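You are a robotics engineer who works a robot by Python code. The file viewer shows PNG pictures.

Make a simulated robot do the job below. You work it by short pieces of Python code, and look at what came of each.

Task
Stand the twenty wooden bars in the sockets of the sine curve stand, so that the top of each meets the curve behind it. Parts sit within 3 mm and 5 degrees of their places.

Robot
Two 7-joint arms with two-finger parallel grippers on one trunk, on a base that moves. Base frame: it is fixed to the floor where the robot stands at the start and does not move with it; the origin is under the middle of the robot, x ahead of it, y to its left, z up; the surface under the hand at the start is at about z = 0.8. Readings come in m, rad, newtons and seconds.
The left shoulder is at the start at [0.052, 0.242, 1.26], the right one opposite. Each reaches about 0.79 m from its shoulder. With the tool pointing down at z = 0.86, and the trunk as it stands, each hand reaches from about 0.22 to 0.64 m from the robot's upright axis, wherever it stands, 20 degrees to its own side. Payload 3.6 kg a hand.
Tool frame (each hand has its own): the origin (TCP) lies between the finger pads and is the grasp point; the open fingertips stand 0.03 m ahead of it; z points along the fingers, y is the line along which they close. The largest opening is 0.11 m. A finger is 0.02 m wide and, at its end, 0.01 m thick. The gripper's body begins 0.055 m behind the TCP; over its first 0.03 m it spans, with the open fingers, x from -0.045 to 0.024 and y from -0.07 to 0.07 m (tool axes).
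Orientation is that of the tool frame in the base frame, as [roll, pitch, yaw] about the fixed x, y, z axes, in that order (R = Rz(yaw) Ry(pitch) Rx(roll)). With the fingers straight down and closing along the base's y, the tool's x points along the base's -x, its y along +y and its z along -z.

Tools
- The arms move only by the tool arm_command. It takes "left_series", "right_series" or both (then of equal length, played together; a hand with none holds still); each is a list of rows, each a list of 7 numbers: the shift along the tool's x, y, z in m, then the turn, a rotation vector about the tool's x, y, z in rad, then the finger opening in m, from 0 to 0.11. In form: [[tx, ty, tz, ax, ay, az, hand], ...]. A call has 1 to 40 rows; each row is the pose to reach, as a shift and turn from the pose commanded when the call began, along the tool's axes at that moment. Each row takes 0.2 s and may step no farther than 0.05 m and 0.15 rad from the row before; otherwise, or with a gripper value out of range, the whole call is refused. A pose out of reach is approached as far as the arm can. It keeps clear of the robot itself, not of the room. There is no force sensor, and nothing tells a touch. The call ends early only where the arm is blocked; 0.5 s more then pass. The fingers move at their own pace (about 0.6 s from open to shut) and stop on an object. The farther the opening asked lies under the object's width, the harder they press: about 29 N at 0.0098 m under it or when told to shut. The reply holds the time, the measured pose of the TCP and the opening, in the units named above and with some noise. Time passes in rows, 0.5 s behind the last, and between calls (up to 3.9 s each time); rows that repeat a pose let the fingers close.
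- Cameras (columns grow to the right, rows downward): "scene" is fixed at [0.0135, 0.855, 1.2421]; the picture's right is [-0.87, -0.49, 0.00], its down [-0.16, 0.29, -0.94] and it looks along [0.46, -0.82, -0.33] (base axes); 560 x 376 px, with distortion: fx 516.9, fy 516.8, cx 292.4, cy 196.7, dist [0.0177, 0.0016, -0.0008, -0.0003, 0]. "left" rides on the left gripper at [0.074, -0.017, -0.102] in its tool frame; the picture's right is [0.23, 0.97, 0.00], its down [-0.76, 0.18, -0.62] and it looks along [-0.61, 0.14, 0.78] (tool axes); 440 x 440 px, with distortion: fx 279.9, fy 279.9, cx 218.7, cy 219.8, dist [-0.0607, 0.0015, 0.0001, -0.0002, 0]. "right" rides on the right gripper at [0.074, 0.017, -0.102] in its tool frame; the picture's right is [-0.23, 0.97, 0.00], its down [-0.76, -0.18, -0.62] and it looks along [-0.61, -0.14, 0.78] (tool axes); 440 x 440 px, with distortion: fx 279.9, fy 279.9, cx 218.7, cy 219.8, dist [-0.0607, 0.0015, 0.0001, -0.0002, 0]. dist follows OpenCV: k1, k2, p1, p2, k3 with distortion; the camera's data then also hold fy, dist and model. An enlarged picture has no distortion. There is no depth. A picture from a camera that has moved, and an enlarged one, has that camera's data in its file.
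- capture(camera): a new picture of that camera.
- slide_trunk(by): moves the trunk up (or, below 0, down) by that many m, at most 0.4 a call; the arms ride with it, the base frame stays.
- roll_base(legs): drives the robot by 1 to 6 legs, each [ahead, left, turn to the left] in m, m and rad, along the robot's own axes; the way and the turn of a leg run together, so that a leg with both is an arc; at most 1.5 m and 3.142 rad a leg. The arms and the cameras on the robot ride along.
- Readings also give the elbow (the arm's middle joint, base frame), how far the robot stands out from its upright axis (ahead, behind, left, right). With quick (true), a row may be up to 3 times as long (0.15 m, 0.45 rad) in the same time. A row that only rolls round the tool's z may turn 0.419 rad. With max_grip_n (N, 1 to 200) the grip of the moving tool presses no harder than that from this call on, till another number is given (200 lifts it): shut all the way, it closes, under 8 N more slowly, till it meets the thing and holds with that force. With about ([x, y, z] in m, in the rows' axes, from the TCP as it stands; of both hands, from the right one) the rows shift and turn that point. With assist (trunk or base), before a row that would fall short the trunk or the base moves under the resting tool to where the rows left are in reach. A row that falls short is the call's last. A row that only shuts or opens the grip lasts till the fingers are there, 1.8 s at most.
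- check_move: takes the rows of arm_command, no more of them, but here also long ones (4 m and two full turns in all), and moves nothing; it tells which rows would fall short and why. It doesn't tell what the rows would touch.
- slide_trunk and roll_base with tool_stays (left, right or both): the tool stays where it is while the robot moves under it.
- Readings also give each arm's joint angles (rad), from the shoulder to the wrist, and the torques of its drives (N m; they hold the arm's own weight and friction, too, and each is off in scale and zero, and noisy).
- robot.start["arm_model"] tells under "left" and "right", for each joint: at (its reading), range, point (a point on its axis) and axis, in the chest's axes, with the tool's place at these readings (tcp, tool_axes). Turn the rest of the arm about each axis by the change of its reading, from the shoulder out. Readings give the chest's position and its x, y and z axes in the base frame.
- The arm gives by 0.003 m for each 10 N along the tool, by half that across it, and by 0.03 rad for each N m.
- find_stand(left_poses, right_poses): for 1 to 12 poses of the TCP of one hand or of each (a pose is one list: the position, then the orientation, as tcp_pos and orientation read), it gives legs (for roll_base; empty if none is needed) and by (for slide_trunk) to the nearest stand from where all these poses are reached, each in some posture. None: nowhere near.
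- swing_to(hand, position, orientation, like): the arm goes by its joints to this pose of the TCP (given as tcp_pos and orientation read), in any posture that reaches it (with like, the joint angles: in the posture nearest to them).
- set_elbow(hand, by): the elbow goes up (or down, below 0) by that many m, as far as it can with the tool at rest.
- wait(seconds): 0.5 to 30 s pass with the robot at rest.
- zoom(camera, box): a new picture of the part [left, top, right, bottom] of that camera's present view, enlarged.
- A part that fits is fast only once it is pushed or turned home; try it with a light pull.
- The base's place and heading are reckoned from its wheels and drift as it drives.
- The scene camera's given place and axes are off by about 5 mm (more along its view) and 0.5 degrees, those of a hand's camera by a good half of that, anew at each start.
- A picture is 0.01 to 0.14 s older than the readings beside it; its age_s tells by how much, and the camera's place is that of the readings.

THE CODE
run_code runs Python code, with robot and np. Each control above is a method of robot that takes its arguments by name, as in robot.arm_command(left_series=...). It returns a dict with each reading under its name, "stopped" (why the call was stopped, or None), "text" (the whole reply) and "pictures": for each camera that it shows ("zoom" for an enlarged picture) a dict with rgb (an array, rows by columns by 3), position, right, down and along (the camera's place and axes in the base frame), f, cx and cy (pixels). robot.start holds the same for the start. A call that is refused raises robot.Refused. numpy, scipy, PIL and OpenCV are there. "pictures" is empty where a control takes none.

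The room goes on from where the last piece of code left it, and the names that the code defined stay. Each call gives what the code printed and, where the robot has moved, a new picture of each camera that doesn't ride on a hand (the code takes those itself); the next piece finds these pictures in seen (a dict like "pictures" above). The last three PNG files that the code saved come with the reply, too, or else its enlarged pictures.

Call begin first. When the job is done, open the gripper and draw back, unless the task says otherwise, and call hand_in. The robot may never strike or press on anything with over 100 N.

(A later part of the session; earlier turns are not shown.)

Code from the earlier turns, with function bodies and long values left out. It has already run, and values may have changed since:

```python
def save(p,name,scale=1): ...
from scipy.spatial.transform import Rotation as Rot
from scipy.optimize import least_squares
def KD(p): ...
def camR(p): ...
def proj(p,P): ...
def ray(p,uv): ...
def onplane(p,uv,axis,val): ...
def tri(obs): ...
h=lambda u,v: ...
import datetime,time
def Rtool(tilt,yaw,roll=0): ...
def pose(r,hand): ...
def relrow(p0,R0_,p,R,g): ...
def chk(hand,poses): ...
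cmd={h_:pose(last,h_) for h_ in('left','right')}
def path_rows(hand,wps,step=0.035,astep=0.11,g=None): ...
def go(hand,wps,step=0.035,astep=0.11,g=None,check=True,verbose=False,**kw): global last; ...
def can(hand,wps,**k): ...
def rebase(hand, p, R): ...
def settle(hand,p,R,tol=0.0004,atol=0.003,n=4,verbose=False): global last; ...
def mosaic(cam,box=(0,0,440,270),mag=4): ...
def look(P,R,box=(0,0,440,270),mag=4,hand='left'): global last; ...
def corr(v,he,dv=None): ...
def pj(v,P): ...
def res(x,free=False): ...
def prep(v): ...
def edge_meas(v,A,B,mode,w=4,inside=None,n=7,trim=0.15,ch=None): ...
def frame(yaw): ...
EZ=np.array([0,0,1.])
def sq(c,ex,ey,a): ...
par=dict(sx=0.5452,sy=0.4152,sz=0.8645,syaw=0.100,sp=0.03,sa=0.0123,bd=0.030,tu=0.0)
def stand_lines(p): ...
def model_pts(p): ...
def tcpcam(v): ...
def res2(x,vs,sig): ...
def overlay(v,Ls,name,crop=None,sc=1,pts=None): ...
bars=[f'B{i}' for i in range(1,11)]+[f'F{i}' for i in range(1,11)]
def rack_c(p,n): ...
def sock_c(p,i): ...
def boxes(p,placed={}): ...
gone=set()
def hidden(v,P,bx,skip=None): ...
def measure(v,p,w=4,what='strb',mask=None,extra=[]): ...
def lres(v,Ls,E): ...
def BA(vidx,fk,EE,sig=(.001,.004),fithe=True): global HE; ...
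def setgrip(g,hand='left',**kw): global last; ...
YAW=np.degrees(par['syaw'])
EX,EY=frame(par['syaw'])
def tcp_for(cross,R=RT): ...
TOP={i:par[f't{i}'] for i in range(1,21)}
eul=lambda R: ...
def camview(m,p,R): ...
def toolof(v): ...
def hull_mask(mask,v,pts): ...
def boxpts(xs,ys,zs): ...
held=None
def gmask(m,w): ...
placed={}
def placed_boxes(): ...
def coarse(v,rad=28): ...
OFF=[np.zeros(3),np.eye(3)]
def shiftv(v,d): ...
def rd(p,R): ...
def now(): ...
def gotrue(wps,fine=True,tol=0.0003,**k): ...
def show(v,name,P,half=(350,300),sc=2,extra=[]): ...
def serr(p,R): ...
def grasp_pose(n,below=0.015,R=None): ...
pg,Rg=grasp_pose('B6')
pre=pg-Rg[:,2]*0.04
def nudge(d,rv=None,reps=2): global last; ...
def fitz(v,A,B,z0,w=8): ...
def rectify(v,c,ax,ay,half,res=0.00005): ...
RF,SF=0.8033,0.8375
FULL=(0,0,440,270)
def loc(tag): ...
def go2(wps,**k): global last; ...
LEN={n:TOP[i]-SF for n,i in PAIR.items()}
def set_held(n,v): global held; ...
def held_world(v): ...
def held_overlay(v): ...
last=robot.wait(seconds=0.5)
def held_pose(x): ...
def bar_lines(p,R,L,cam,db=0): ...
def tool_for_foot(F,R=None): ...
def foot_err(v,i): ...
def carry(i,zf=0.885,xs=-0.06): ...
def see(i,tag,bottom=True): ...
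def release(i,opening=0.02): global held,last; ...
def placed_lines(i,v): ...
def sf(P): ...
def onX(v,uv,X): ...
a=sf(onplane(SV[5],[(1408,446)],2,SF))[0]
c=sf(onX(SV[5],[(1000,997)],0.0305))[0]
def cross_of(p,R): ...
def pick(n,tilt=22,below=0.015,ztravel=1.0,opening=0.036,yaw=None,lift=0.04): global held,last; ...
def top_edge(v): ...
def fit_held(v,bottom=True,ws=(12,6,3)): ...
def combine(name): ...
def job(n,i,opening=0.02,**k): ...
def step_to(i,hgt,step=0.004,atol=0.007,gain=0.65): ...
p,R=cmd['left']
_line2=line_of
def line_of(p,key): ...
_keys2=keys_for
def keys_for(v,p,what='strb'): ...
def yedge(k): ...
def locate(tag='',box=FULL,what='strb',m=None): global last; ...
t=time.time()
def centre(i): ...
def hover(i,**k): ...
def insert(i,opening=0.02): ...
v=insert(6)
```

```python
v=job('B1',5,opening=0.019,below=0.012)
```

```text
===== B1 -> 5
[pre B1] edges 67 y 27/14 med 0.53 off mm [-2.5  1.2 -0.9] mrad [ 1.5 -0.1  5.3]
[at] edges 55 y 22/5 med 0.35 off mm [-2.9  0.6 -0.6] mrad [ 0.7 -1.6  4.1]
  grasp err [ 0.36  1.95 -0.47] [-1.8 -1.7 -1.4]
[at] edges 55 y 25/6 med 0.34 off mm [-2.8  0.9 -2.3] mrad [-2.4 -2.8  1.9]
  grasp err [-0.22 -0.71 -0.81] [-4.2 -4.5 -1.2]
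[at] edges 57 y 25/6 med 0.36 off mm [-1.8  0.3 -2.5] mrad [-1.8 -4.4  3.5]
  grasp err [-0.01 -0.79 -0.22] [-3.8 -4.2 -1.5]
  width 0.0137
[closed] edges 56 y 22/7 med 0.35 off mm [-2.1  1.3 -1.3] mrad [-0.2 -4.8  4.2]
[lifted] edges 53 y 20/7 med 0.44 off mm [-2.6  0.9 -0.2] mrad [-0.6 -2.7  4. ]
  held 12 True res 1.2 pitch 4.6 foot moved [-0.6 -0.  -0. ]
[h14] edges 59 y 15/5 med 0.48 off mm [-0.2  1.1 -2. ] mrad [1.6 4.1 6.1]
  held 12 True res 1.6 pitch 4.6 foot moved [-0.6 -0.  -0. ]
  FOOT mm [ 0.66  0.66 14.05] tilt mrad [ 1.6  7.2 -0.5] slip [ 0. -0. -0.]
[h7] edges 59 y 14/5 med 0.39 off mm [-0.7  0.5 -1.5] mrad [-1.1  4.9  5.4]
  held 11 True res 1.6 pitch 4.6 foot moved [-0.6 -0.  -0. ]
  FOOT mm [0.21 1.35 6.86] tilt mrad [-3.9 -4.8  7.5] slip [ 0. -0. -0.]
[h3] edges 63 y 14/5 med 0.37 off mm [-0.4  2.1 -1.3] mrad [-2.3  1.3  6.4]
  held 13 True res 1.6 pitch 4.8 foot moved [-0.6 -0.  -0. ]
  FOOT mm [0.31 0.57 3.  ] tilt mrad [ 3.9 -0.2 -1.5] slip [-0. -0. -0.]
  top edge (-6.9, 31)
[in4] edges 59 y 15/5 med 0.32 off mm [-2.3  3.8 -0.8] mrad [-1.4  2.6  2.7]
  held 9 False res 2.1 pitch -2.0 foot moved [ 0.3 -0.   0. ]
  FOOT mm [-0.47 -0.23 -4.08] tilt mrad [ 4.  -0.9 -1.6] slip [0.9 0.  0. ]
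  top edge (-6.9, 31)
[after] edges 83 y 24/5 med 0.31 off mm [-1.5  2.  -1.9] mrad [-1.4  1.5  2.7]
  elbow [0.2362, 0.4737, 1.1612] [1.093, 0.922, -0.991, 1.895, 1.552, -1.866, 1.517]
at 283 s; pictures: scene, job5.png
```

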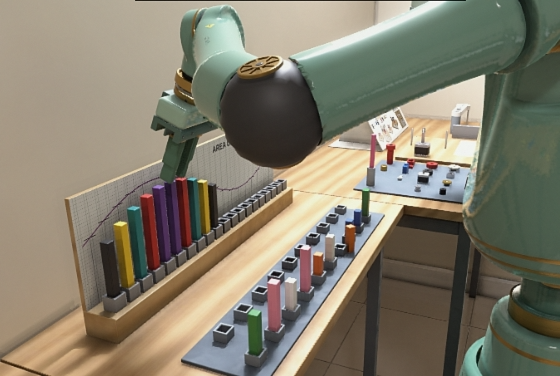

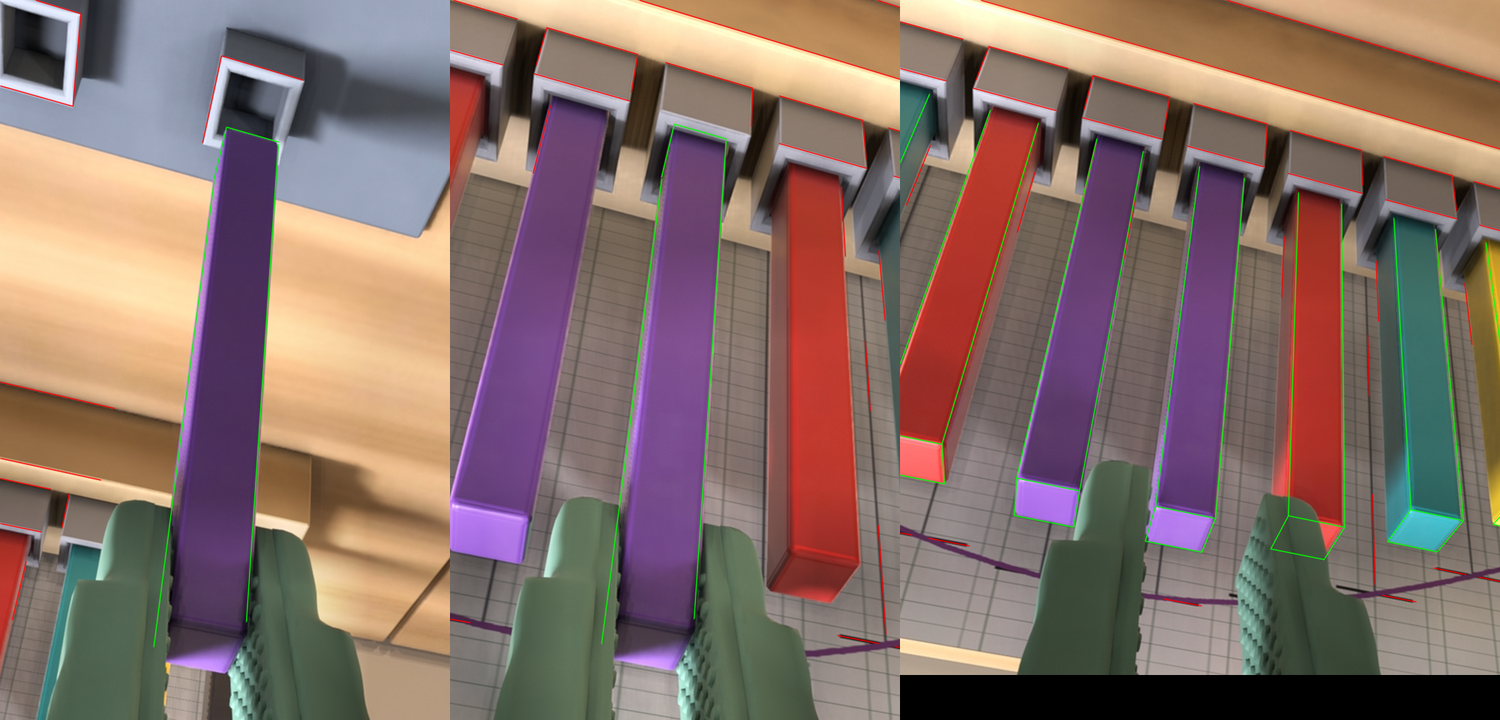

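```python
old={n:(par[n+'x'],par[n+'y'],par[n+'z']) for n in bars}
for n in bars:
    par[n+'z']=RF+LEN[n]
    if n[0]=='F' and n!='F7': par[n+'x'],par[n+'y']=rack_c(par,n)[:2]
p,R=cmd['left'];p=p-EX*0.06
Ra=Rtool(0,YAW);go2([(p,R,0.025)]);go2([(np.array([0.38,0.30,1.0]),Ra)],g=0.07)
va=loc('front a')
go2([(np.array([0.39,0.03,0.97]),Ra)]);vb=loc('front b')
def barlines(n): 
    c=np.array([par[n+'x'],par[n+'y'],par[n+'z']-0.0003]);return [(A,B,0,0,(0,255,0)) for A,B in sq(c,*frame(par[n+'r']),0.0067)]
for v_,nm in((va,'a.png'),(vb,'b.png')): overlay(v_,[l for n in bars if n not in gone for l in barlines(n)],nm,(0,0,1927,700))
```

```text
[front a] edges 90 y 38/7 med 0.46 off mm [-2.1  1.5 -2.3] mrad [-3.1 -1.6  4.8]
[front b] edges 63 y 26/11 med 0.38 off mm [-1.   1.1 -2.4] mrad [-0.6 -2.6  4.4]
at 287 s; pictures: scene, a.png, b.png
```

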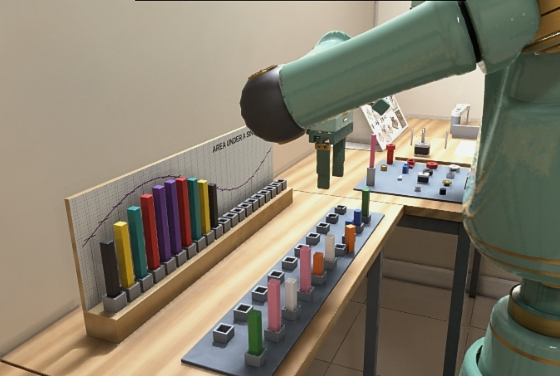

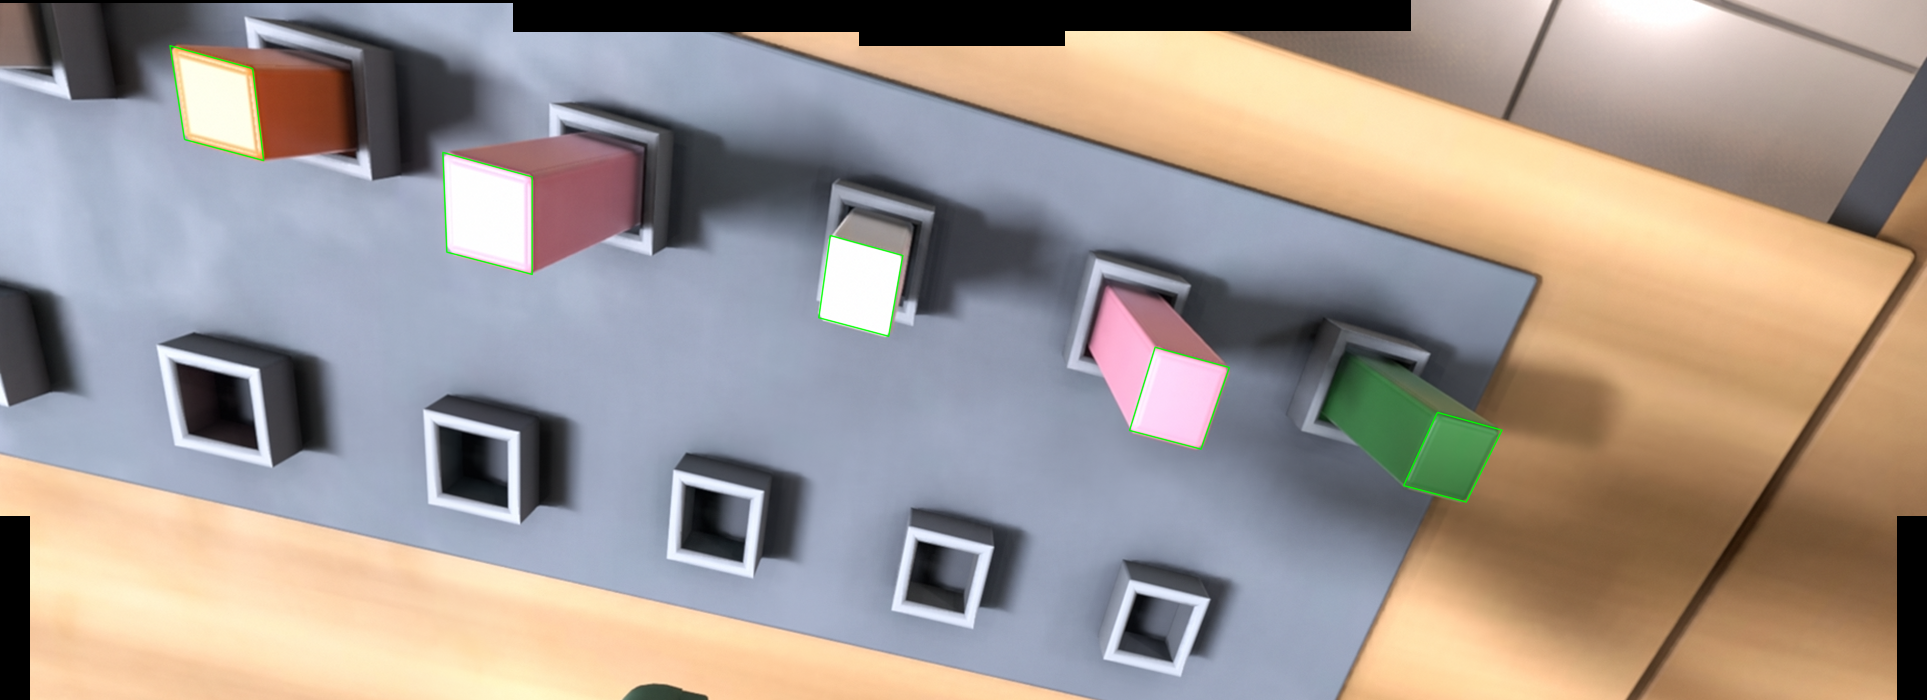

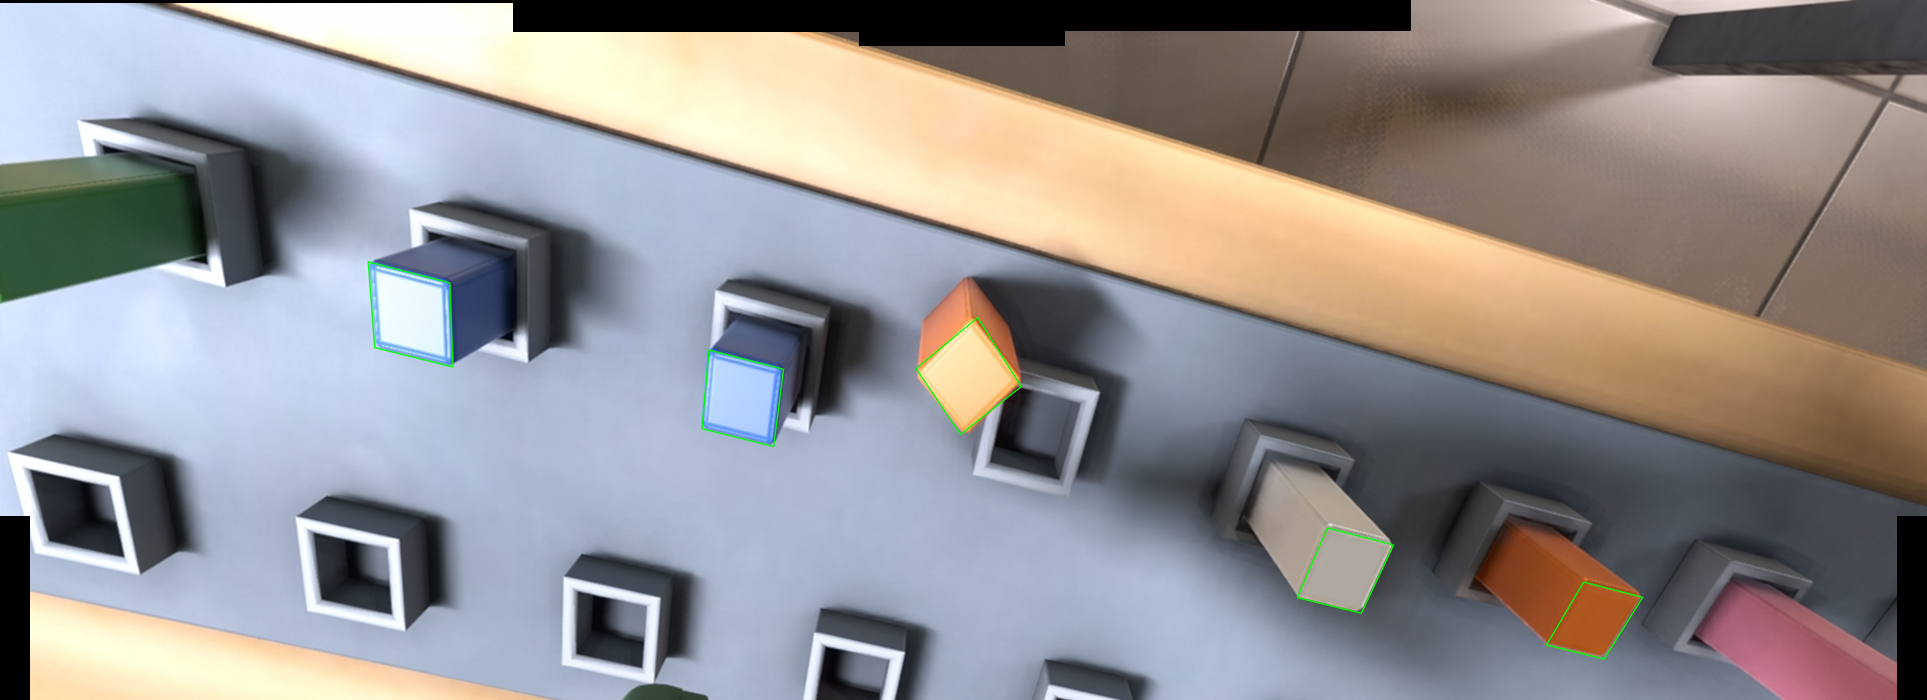

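```python
def f7l(x): 
    c=np.array([x[0],x[1],par['F7z']-0.0003]);return {j:l for j,l in enumerate(sq(c,*frame(x[2]),0.0067+x[3]))}
x=np.array([par['F7x'],par['F7y'],par['F7r']+np.radians(3),0])
for w in(5,3,3):
    E={j:m[0] for j,(A,B) in f7l(x).items() for m in [edge_meas(vb,A,B,'any',w=w)] if m}
    s=least_squares(lambda y:np.r_[lres(vb,f7l(y),E),y[3]/0.0003],x,x_scale=[.001,.001,.05,.001]);x=s.x;print(len(E),x,np.degrees(x[2]),s.fun.round(1))
par['F7x'],par['F7y'],par['F7r']=x[:3]
overlay(vb,barlines('F7'),'a.png',(880,250,1080,460),4)
def pick(n,tilt=22,below=0.015,ztravel=0.96,opening=0.03,yaw=None,lift=0.04):
    global last,held
    Rg=Rtool(tilt,YAW if yaw is None else yaw)
    pg=tcp_for([par[n+'x'],par[n+'y'],RF+LEN[n]-below],Rg);pre=pg-Rg[:,2]*(0.025+below)
    p,R=cmd['left'];X=sf(cross_of(p,R))[0][0];wp=[]
    if X>-0.075: p=p+EX*(-0.075-X);wp.append((p,R,0.025))
    zt=max(ztravel,pre[2]);a=p.copy();a[2]=zt
    b=a+EY*((pre-a)@EY);c=pre.copy();c[2]=zt
    go2(wp+[(a,R,0.025)]);go2([(b,Rtool(tilt,YAW)),(c,Rg,0.025),(pre+[0,0,0.002],Rg,0.02),(pre,Rg)],g=opening)
    v=loc('pre '+n)
    go2([(pg+[0,0,0.003],Rg,0.008),(pg,Rg)])
    for k in range(3):
        v=loc('at');e,r=serr(pg,Rg);print('  grasp err',e,r);et=Rg.T@(v['tool'][0]-pg)*1e3
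        if abs(et[1])<0.8 and abs(et[0])<1.5 and abs(et[2])<1.5: break
        if k<2: go2([(pg+0.25*(v['tool'][0]-pg),v['tool'][1] if np.linalg.norm(r)<12 else Rg)])
    setgrip(0.0,max_grip_n=12);last=robot.wait(seconds=0.5);w=last['left_gripper_width'];print('  width',w)
    if not 0.012<w<0.0155: raise RuntimeError('odd width')
    v=loc('closed');set_held(n,v)
    p,R=v['tool'];go2([(p+[0,0,0.018],R,0.0045),(p+[0,0,lift],R,0.008)])
    v=loc('lifted');fit_held(v)
    show(v,'o1.png',held_world(v)[0]-EZ*held['L']/2,(300,480),1,held_overlay(v))
    if np.linalg.norm(held['moved'])>0.002 or 'b0' not in held['E']: raise RuntimeError('bar sits oddly')
    return v
v=pick('F9',below=0.005);v=hover(16);show(v,'o2.png',sock_c(par,16)+EZ*0.02,(300,350),2,held_overlay(v));print(last['left_elbow'],last['left_joint angles'])
```

```text
2 [0.353  0.0164 1.0778 0.    ] 61.75464154930634 [ 0. -0. -0.  0.  0.]
4 [ 0.3529  0.0163  1.079  -0.0001] 61.82202187709487 [ 0.8  0.7 -0.6 -0.8  0.7  0.8 -0.8 -0.7 -0.3]
4 [ 0.3529  0.0163  1.0787 -0.0001] 61.80538801408181 [ 0.8  0.7 -0.6 -0.8  0.7  0.8 -0.8 -0.7 -0.3]
[pre F9] edges 36 y 19/5 med 0.41 off mm [ 1.4  0.1 -1.4] mrad [ 0.5 -2.1  4.2]
[at] edges 21 y 10/4 med 0.67 off mm [-1.2  1.2 -1.8] mrad [ -3.3 -23.6  -8.8]
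  grasp err [-1.25 -0.55  0.71] [ -6.4 -21.1 -10.5]
  width 0.0136
[closed] edges 11 y 5/4 med 0.20 off mm [-1.7 -2.2 -1.5] mrad [ -6.5 -15.3  -4.4]
Traceback (most recent call last):
  File "code41", line 33, in <module>
    v=pick('F9',below=0.005);v=hover(16);show(v,'o2.png',sock_c(par,16)+EZ*0.02,(300,350),2,held_overlay(v));print(last['left_elbow'],last['left_joint angles'])
  File "code41", line 27, in pick
    v=loc('closed');set_held(n,v)
  File "code24", line 7, in loc
    overlay(v,[line_of(par,k) for k in v['E']],'bad.png');raise RuntimeError('poor localisation')
                                                          ^^^^^^^^^^^^^^^^^^^^^^^^^^^^^^^^^^^^^^^
RuntimeError: poor localisation
at 294 s; pictures: scene, a.png, bad.png
```

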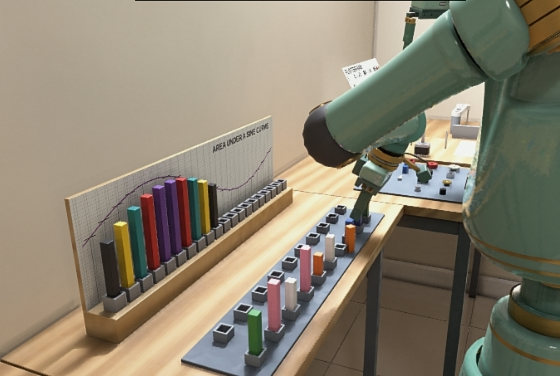

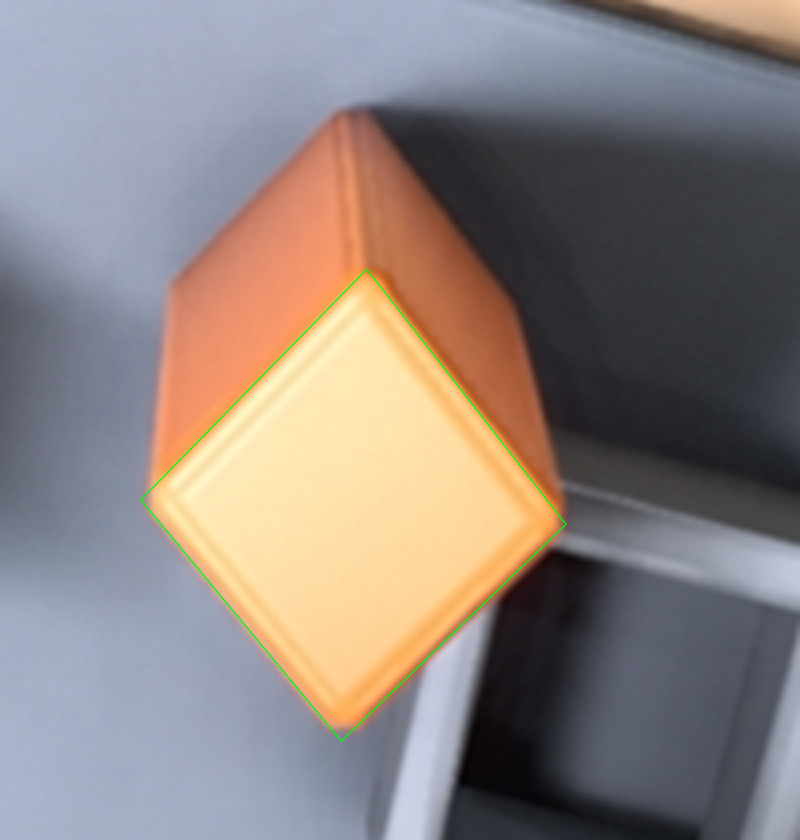

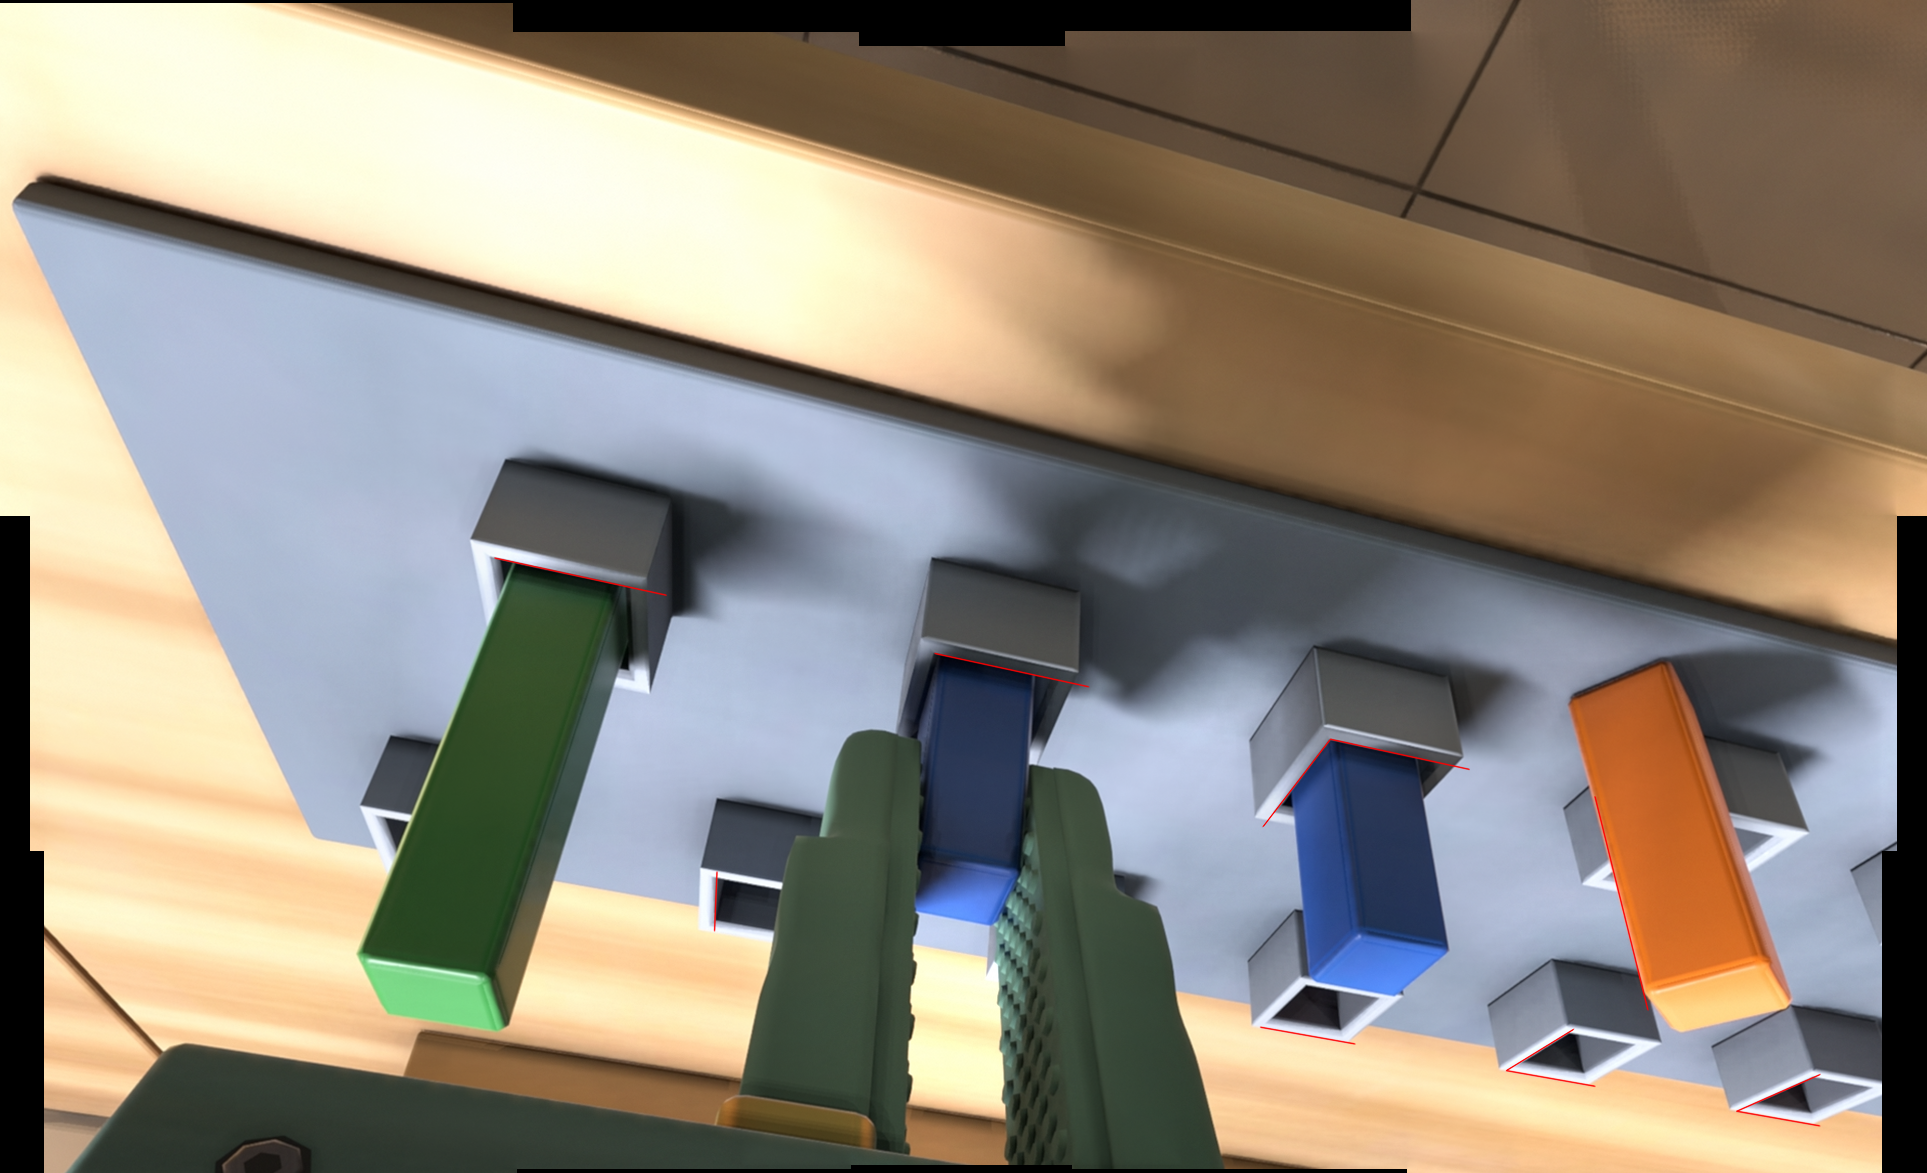

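```python
print(last['text'])
_line3=line_of
def line_of(p,key):
    k0,j=key.split('_')
    if k0[0]=='r' and j in'456':
        ex,ey=frame(p['ryaw']);c=rack_c(p,k0[1:]);a=p['ra'];m=c-ex*a-EZ*0.007
        if j=='4': A=c-ex*a-ey*a;B=c-ex*a+ey*a;A[2]=B[2]=RF;return A,B,'any',m
        s_=-1 if j=='5' else 1;A=c-ex*a+ey*s_*a;B=A.copy();B[2]=RF;return A,B,'any',m
    return _line3(p,key)
_keys3=keys_for
def keys_for(v,p,what='strb'):
    ks=_keys3(v,p,what)
    if 'r' in what:
        for n in bars:
            d=v['position']-rack_c(p,n)
            if d@EX<-0.05:
                ks.append(f'r{n}_4')
                if d@EY<p['ra']: ks.append(f'r{n}_6')
                if d@EY>-p['ra']: ks.append(f'r{n}_5')
    return ks
def nominal(pr):
    X=sf(pr)[0][0];t=np.clip((X+0.16)/0.15,0,1)
    return np.array([np.clip(-0.0008*(pr[1]-0.1)/0.1,-0.0022,0.002)*(1-0.4*t),0.0009+0.001*t,-0.0016]),Rot.from_rotvec([-0.001,-0.0025+0.0065*t,0.0038]).as_matrix()
NOM=True
def locate(tag='',box=FULL,what='strb',m=None):
    global last
    if m is None: m=mosaic('left',box);prep(m);m['mask']=gmask(m,last['left_gripper_width'])
    pr,Rr=pose(last,'left');op,oR=nominal(pr) if NOM else (OFF[0],OFF[1]);v0=camview(m,pr+op,oR@Rr)
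    sig=np.array([.002]*3+[.004]*3)
    def refine(d,ws):
        for w in ws:
            E=measure(shiftv(v0,d),par,w,what,extra=placed_boxes());Ls={k:line_of(par,k) for k in E}
            s=least_squares(lambda x:np.r_[lres(shiftv(v0,x),Ls,E),x/sig*0.7],d,loss='cauchy',f_scale=max(0.8,w/5),x_scale=[.001]*3+[.004]*3);d=s.x
        r_=abs(s.fun[:-6]).reshape(-1,2).max(1)
        return d,E,r_,sum(yedge(k) and q<2 for k,q in zip(E,r_)),sum((not yedge(k)) and q<2 for k,q in zip(E,r_))
    cands=[];up=np.cross(v0['along'],EY);up/=np.linalg.norm(up)
    for dy,du in[(a,b) for a in(-2,0,2) for b in(-2,0,2)]+[(-4,0),(4,0),(0,4),(0,-4)]:
        dd,_,_,n1,n2=refine(np.r_[(EY*dy+up*du)*1e-3,0,0,0],(9,5,3));cands.append((n1,n2,dd))
    best=max(cands,key=lambda c:c[0]+c[1]);P0=v0['position']+v0['along']*0.17
    far=lambda c:np.abs(pj(shiftv(v0,c[2]),P0)-pj(shiftv(v0,best[2]),P0))[0]
    rival=max([c[0] for c in cands if far(c)[0]>8],default=0);rival2=max([c[1] for c in cands if far(c)[1]>8],default=0)
    d,E,r_,ny,nx=refine(best[2],(5,4,3))
    v=shiftv(v0,d);p,R=toolof(v);v['E']=E
    dev=p-pr-op;devr=Rot.from_matrix(R@(oR@Rr).T).as_rotvec()
    v['ok']=len(E)>=16 and np.median(r_)<1.0 and ny>=7 and ny>1.4*rival and nx>1.3*rival2 and abs(dev).max()<0.0035 and abs(devr).max()<0.012
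    if v['ok']: OFF[0]=p-pr;OFF[1]=R@Rr.T
    print(f"[{tag}] y {ny}/{rival} x {nx}/{rival2} med {np.median(r_):.2f} dev mm {np.round(dev*1e3,1)} mrad {np.round(devr*1e3,1)}")
    v['tool']=(p,R);return v
t=time.time();v=locate('closed');print(v['ok'],time.time()-t)
overlay(v,[line_of(par,k) for k in v['E']]+barlines('F9'),'o.png')
```

```text
t: 293.5
left_tcp_pos: [0.3699, -0.081, 0.8646]
left_orientation: [3.133, 0.38, -3.041]
left_gripper_width: 0.0136
left_joint angles: [1.049, -0.049, -1.679, 1.569, 1.22, -1.946, 2.414]
left_joint torques: [15.13, -4.13, 3.87, 4.55, -0.51, -0.04, 0.04]
left_elbow: [0.3026, 0.1976, 1.0758]
right_tcp_pos: [0.3576, -0.451, 1.1715]
right_orientation: [-3.138, 0.172, 2.531]
right_gripper_width: 0.11
right_joint angles: [2.534, 1.552, -2.101, 2.089, -2.353, 2.244, -2.817]
right_joint torques: [7.38, -9.54, 7.13, 0.31, -0.05, -0.17, -0.03]
right_elbow: [0.0862, -0.5556, 1.2734]
trunk travel left (down, up): [-0.372, 0.391]
robot x, y, heading: [0.0025, 0.0003, 0.002]
stands out: [0.408, 0.271, 0.298, 0.618]
chest position: [0.0341, 0.0009, 1.2595]
chest axes: [[0.9958, 0.0001, -0.0912], [0.0, 1.0, 0.0001], [0.0912, -0.0001, 0.9958]]
[closed] y 18/6 x 10/4 med 0.49 dev mm [-0.4 -0.8  0. ] mrad [-0.8  4.1 -0.2]
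True 21.74229645729065
at 294 s; pictures: o.png
```

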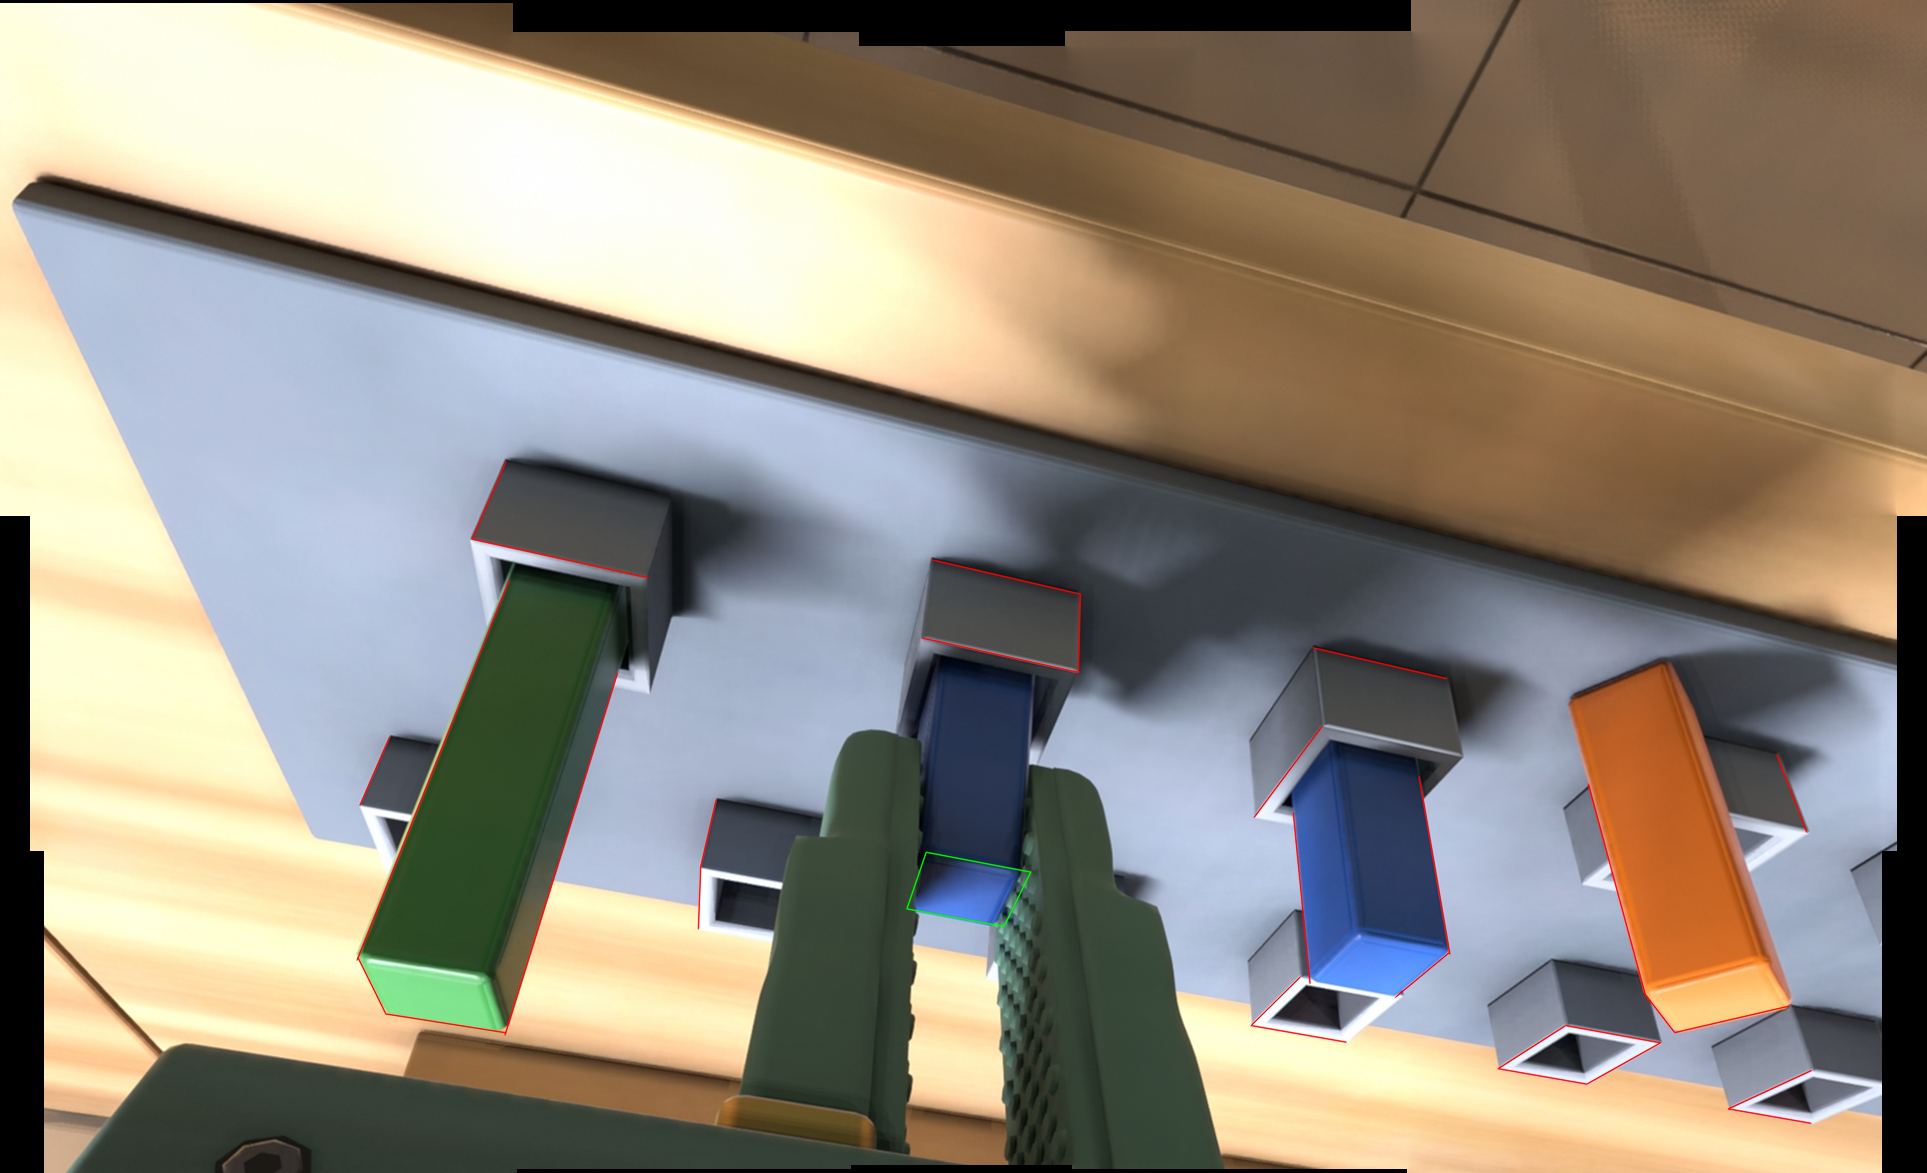

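```python
rebase('left',*v['tool']);set_held('F9',v);print(held['p'])
p,R=v['tool'];go2([(p+[0,0,0.018],R,0.0045),(p+[0,0,0.04],R,0.008)])
v=loc('lifted');fit_held(v)
show(v,'o1.png',held_world(v)[0]-EZ*held['L']/2,(300,480),1,held_overlay(v))
assert np.linalg.norm(held['moved'])<0.002 and 'b0' in held['E']
v=hover(16);show(v,'o2.png',sock_c(par,16)+EZ*0.02,(300,350),2,held_overlay(v));print(last['left_elbow'],last['left_joint angles'])
```

```text
[-0.0017  0.      0.0142]
[lifted] y 26/10 x 22/16 med 0.42 dev mm [-0.1  0.4 -0.3] mrad [-0.3  0.3  0.6]
  held 3 True res 1.4 pitch -4.1 foot moved [ 0.2 -0.   0. ]
[h14] y 33/5 x 47/9 med 0.33 dev mm [1.2 1.1 1.2] mrad [ 1.4 -0.5  0.6]
  held 2 True res 0.3 pitch -0.7 foot moved [0. 0. 0.]
  FOOT mm [-0.5   2.35 12.35] tilt mrad [-2.6  8.7 -1.4] slip [-0.1  0.  -0. ]
[h7] y 31/12 x 45/9 med 0.40 dev mm [0.7 0.2 0.8] mrad [-1.7  1.7 -2.4]
  held 3 True res 1.8 pitch -0.8 foot moved [ 0. -0. -0.]
  FOOT mm [0.15 0.86 7.02] tilt mrad [2.3 1.2 8.6] slip [-0.1 -0.  -0. ]
[h3] y 30/10 x 45/19 med 0.42 dev mm [ 1.2 -0.6  1.9] mrad [-2.3 -0.3 -0.1]
  held 2 True res 1.9 pitch -1.2 foot moved [ 0.1 -0.  -0. ]
  FOOT mm [-0.54 -0.02  3.54] tilt mrad [-7.1 -1.7 -1.5] slip [-0.1 -0.  -0. ]
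  top edge (1.3, 27)
[0.3352, 0.1845, 1.1347] [1.234, -0.087, -1.368, 0.932, 1.213, -1.585, 1.625]
at 301 s; pictures: scene, o1.png, o2.png
```

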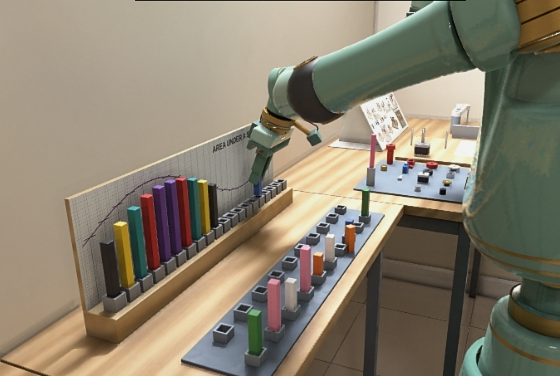

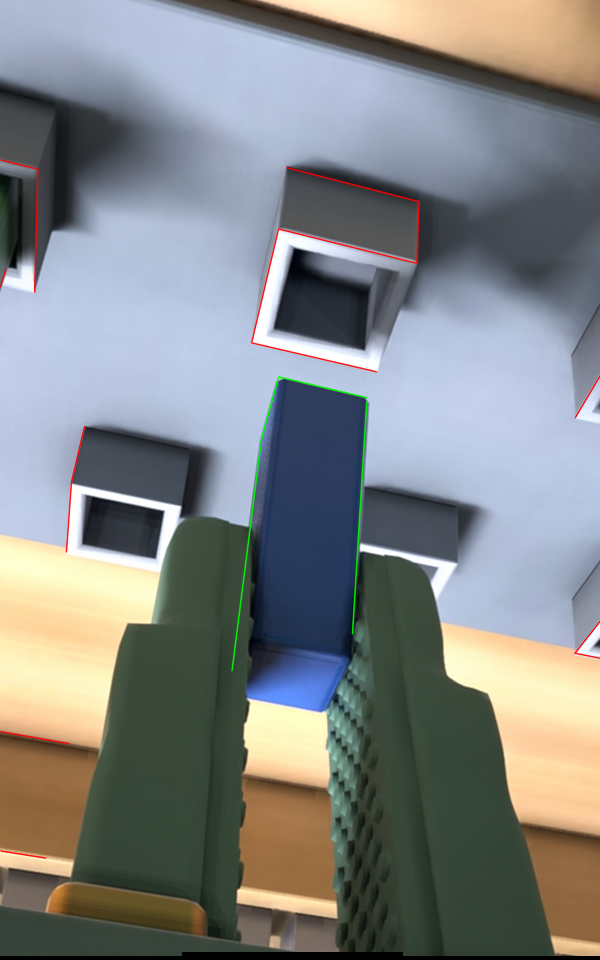

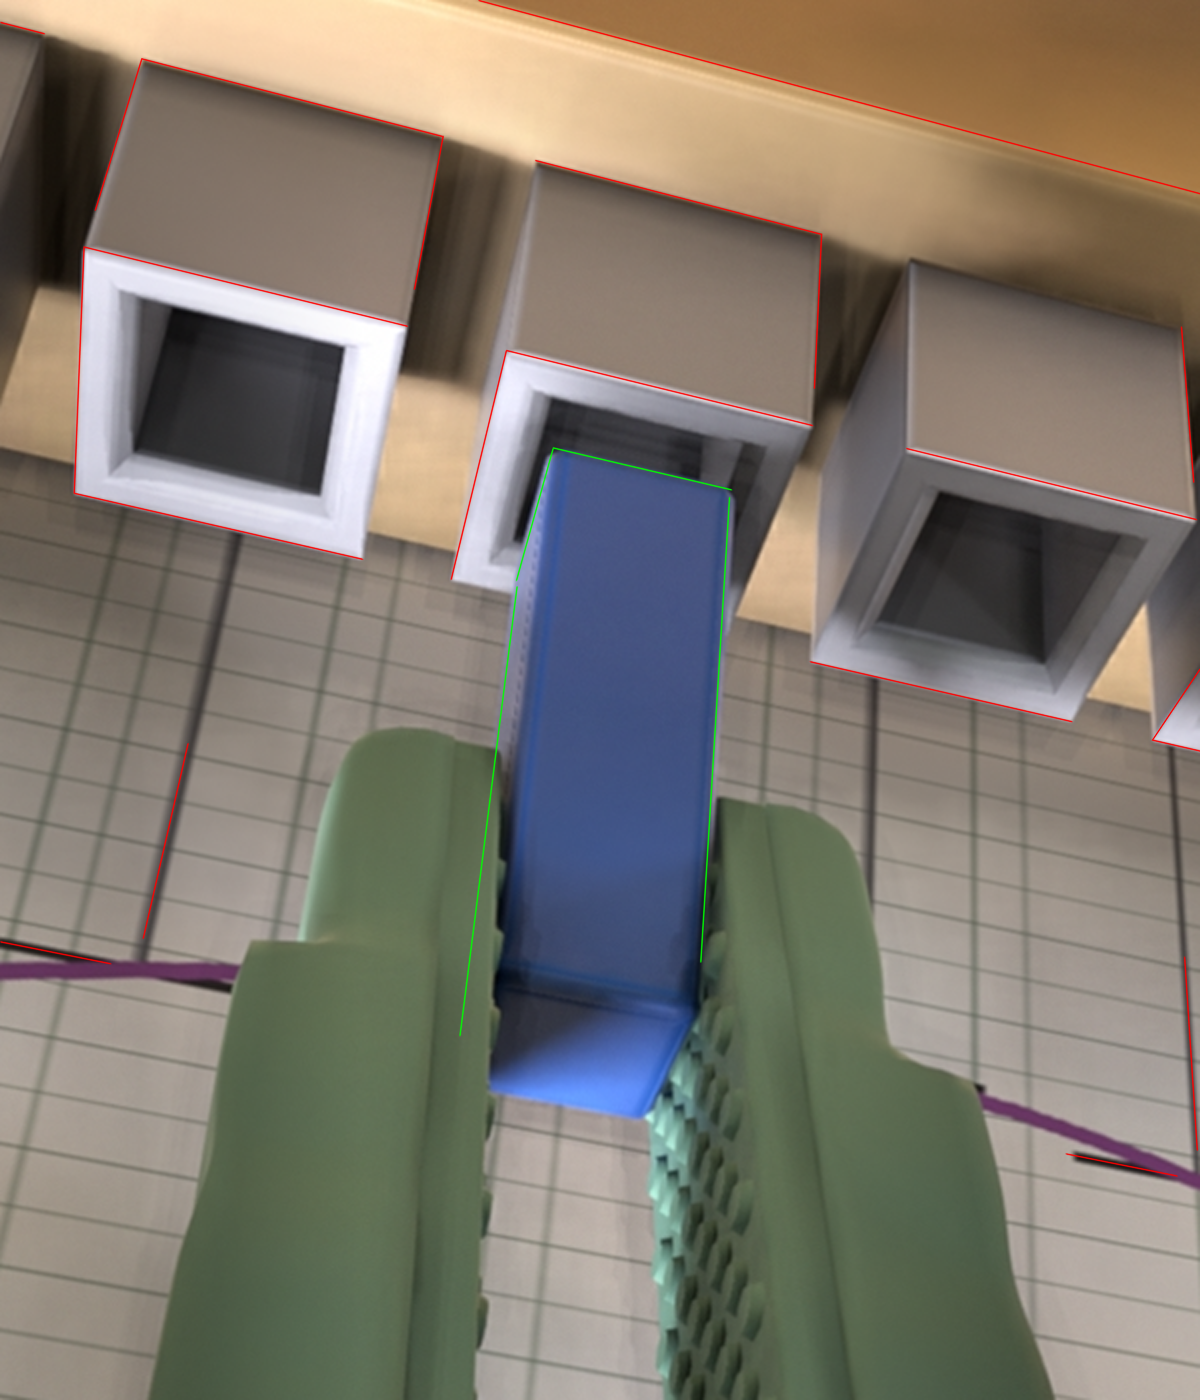

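```python
v=insert(16);combine('job16.png')
yaw7=np.degrees(par['F7r'])-90;print(yaw7)
Rg=Rtool(22,yaw7);pg=tcp_for([par['F7x'],par['F7y'],RF+LEN['F7']-0.008],Rg);pre=pg-Rg[:,2]*0.033
p,R=cmd['left'];p=p-EX*0.05;a=p.copy();a[2]=0.96;c=pre.copy();c[2]=0.96
go2([(p,R,0.025),(a,R,0.025)]);go2([(c,Rg,0.025),(pre+[0,0,0.002],Rg,0.02),(pre,Rg)],g=0.028)
v=loc('pre F7');print(serr(pre,Rg),last['left_joint angles'])
overlay(v,[line_of(par,k) for k in v['E']]+barlines('F7'),'o.png')
```

```text
[in4] y 28/8 x 40/4 med 0.38 dev mm [ 0.6 -0.6  0.4] mrad [-1.3 -0.1  0.5]
  held 0 False res None pitch 0.0 foot moved [-0.  0. -0.]
  FOOT mm [ 0.47 -0.59 -2.46] tilt mrad [-6.1 -1.7 -0.9] slip [-0.2  0.  -0. ]
  top edge (1.4, 28)
Traceback (most recent call last):
  File "code44", line 2, in <module>
    v=insert(16);combine('job16.png')
  File "code38", line 18, in insert
    nudge(EZ*0.012);raise RuntimeError('did not enter; lifted 12 mm')
                    ^^^^^^^^^^^^^^^^^^^^^^^^^^^^^^^^^^^^^^^^^^^^^^^^^
RuntimeError: did not enter; lifted 12 mm
at 303 s; pictures: scene, o2.png
```

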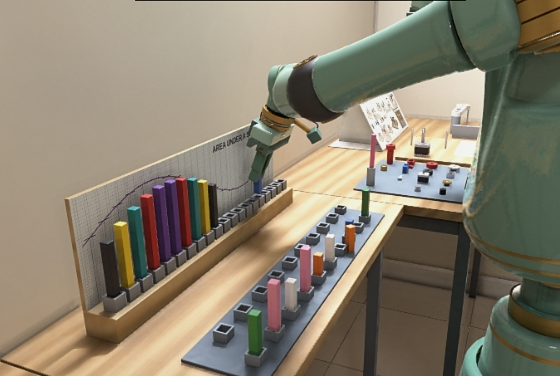

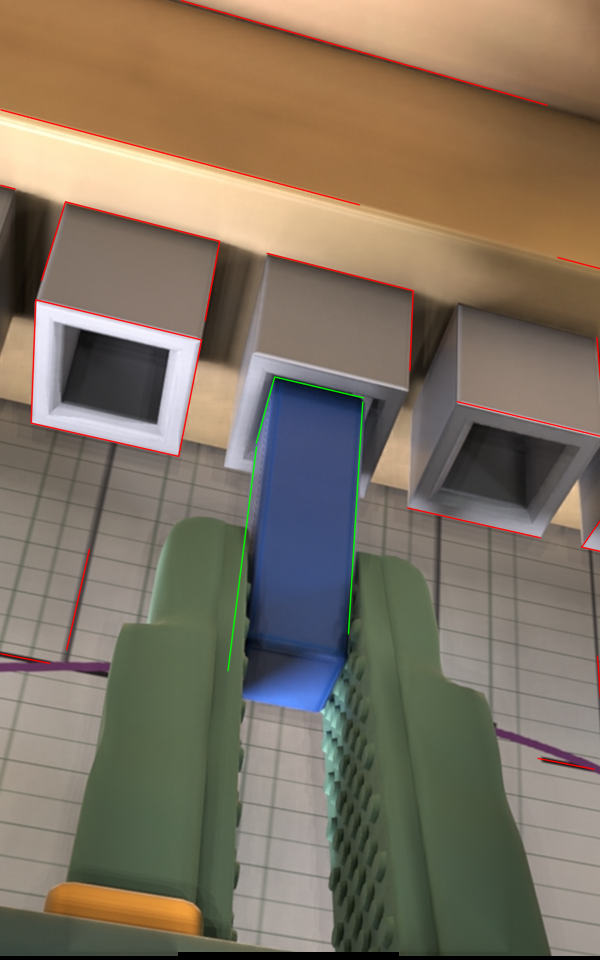

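```python
def insert(i,opening=0.02):
    step_to(i,-0.0055,0.002,atol=0.015);v,e,r=see(i,'in5',False);print('  top edge',top_edge(v))
    show(v,'o2.png',sock_c(par,i)+EZ*(held['L']-0.006)/2,(300,480),1,held_overlay(v))
    if e[2]>-0.0035 or max(abs(e[0]),abs(e[1]))>0.0018:
        nudge(EZ*0.012);raise RuntimeError('did not enter; lifted 12 mm')
    p,R=cmd['left'];go2([(p+EZ*(-0.021-e[2])-0.5*(EX*e[0]+EY*e[1]),R,0.003)])
    v,e,r=see(i,'seat',False)
    if e[2]>-0.0185: raise RuntimeError('not down')
    release(i,opening);v=loc('after')
    show(v,'o3.png',sock_c(par,i)+EZ*(TOP[i]-par['sz'])/2,(400,450),1,[l for j in placed for l in placed_lines(j,v)])
    print('  elbow',last['left_elbow'],last['left_joint angles']);return v
v,e,r=see(16,'up');v=centre(16);v=insert(16);combine('job16.png')
```

```text
[up] y 32/5 x 47/5 med 0.31 dev mm [-0.2  0.4  0.1] mrad [-1.6 -0.2  0.2]
  held 2 True res 0.1 pitch -0.4 foot moved [ 0. -0.  0.]
  FOOT mm [-0.22 -0.51  8.34] tilt mrad [-6.5 -1.8 -1.2] slip [-0.2 -0.  -0. ]
[h7] y 31/7 x 47/6 med 0.32 dev mm [ 0.4 -0.8  0.1] mrad [-1.5 -0.9  0.2]
  held 2 True res 0.2 pitch -0.4 foot moved [ 0. -0.  0.]
  FOOT mm [-0.57 -0.8   7.31] tilt mrad [-6.4 -2.5 -1.2] slip [-0.2 -0.  -0. ]
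[h3] y 30/5 x 44/5 med 0.39 dev mm [-0.1  1.   1.3] mrad [-1.2 -0.   0.8]
  held 2 True res 1.6 pitch -1.1 foot moved [ 0. -0. -0.]
  FOOT mm [ 0.97 -0.66  2.35] tilt mrad [-6.  -1.6 -0.5] slip [-0.1 -0.  -0. ]
[h3] y 29/5 x 45/5 med 0.43 dev mm [ 0.6 -0.3  0.5] mrad [-2.   0.   0.2]
  held 2 True res 1.8 pitch -1.0 foot moved [ 0. -0. -0.]
  FOOT mm [-0.03 -0.56  2.87] tilt mrad [-6.8 -1.5 -1.1] slip [-0.1 -0.  -0. ]
  top edge (1.4, 27)
[in5] y 27/2 x 37/3 med 0.35 dev mm [ 0.  -0.8 -0.3] mrad [-2.2 -0.4 -0. ]
  held 1 False res 1.1 pitch 2.1 foot moved [-0.1  0.   0. ]
  FOOT mm [ 0.26  0.35 -6.13] tilt mrad [-7.  -1.9 -1.4] slip [-0.3  0.  -0. ]
  top edge (1.2, 29)
[seat] y 25/2 x 32/10 med 0.37 dev mm [-0.2  1.1  0.2] mrad [0.  3.2 1.5]
  held 0 False res None pitch 0.0 foot moved [-0.  0. -0.]
  FOOT mm [  0.28   0.33 -20.09] tilt mrad [-7.3 -4.6 -1. ] slip [-0.2  0.  -0. ]
[after] y 40/23 x 64/6 med 0.47 dev mm [ 1.  -0.9  1.2] mrad [-1.3  1.3 -1.9]
  elbow [0.3387, 0.2088, 1.1343] [1.237, -0.019, -1.384, 1.159, 1.276, -1.74, 1.805]
at 311 s; pictures: scene, job16.png
```

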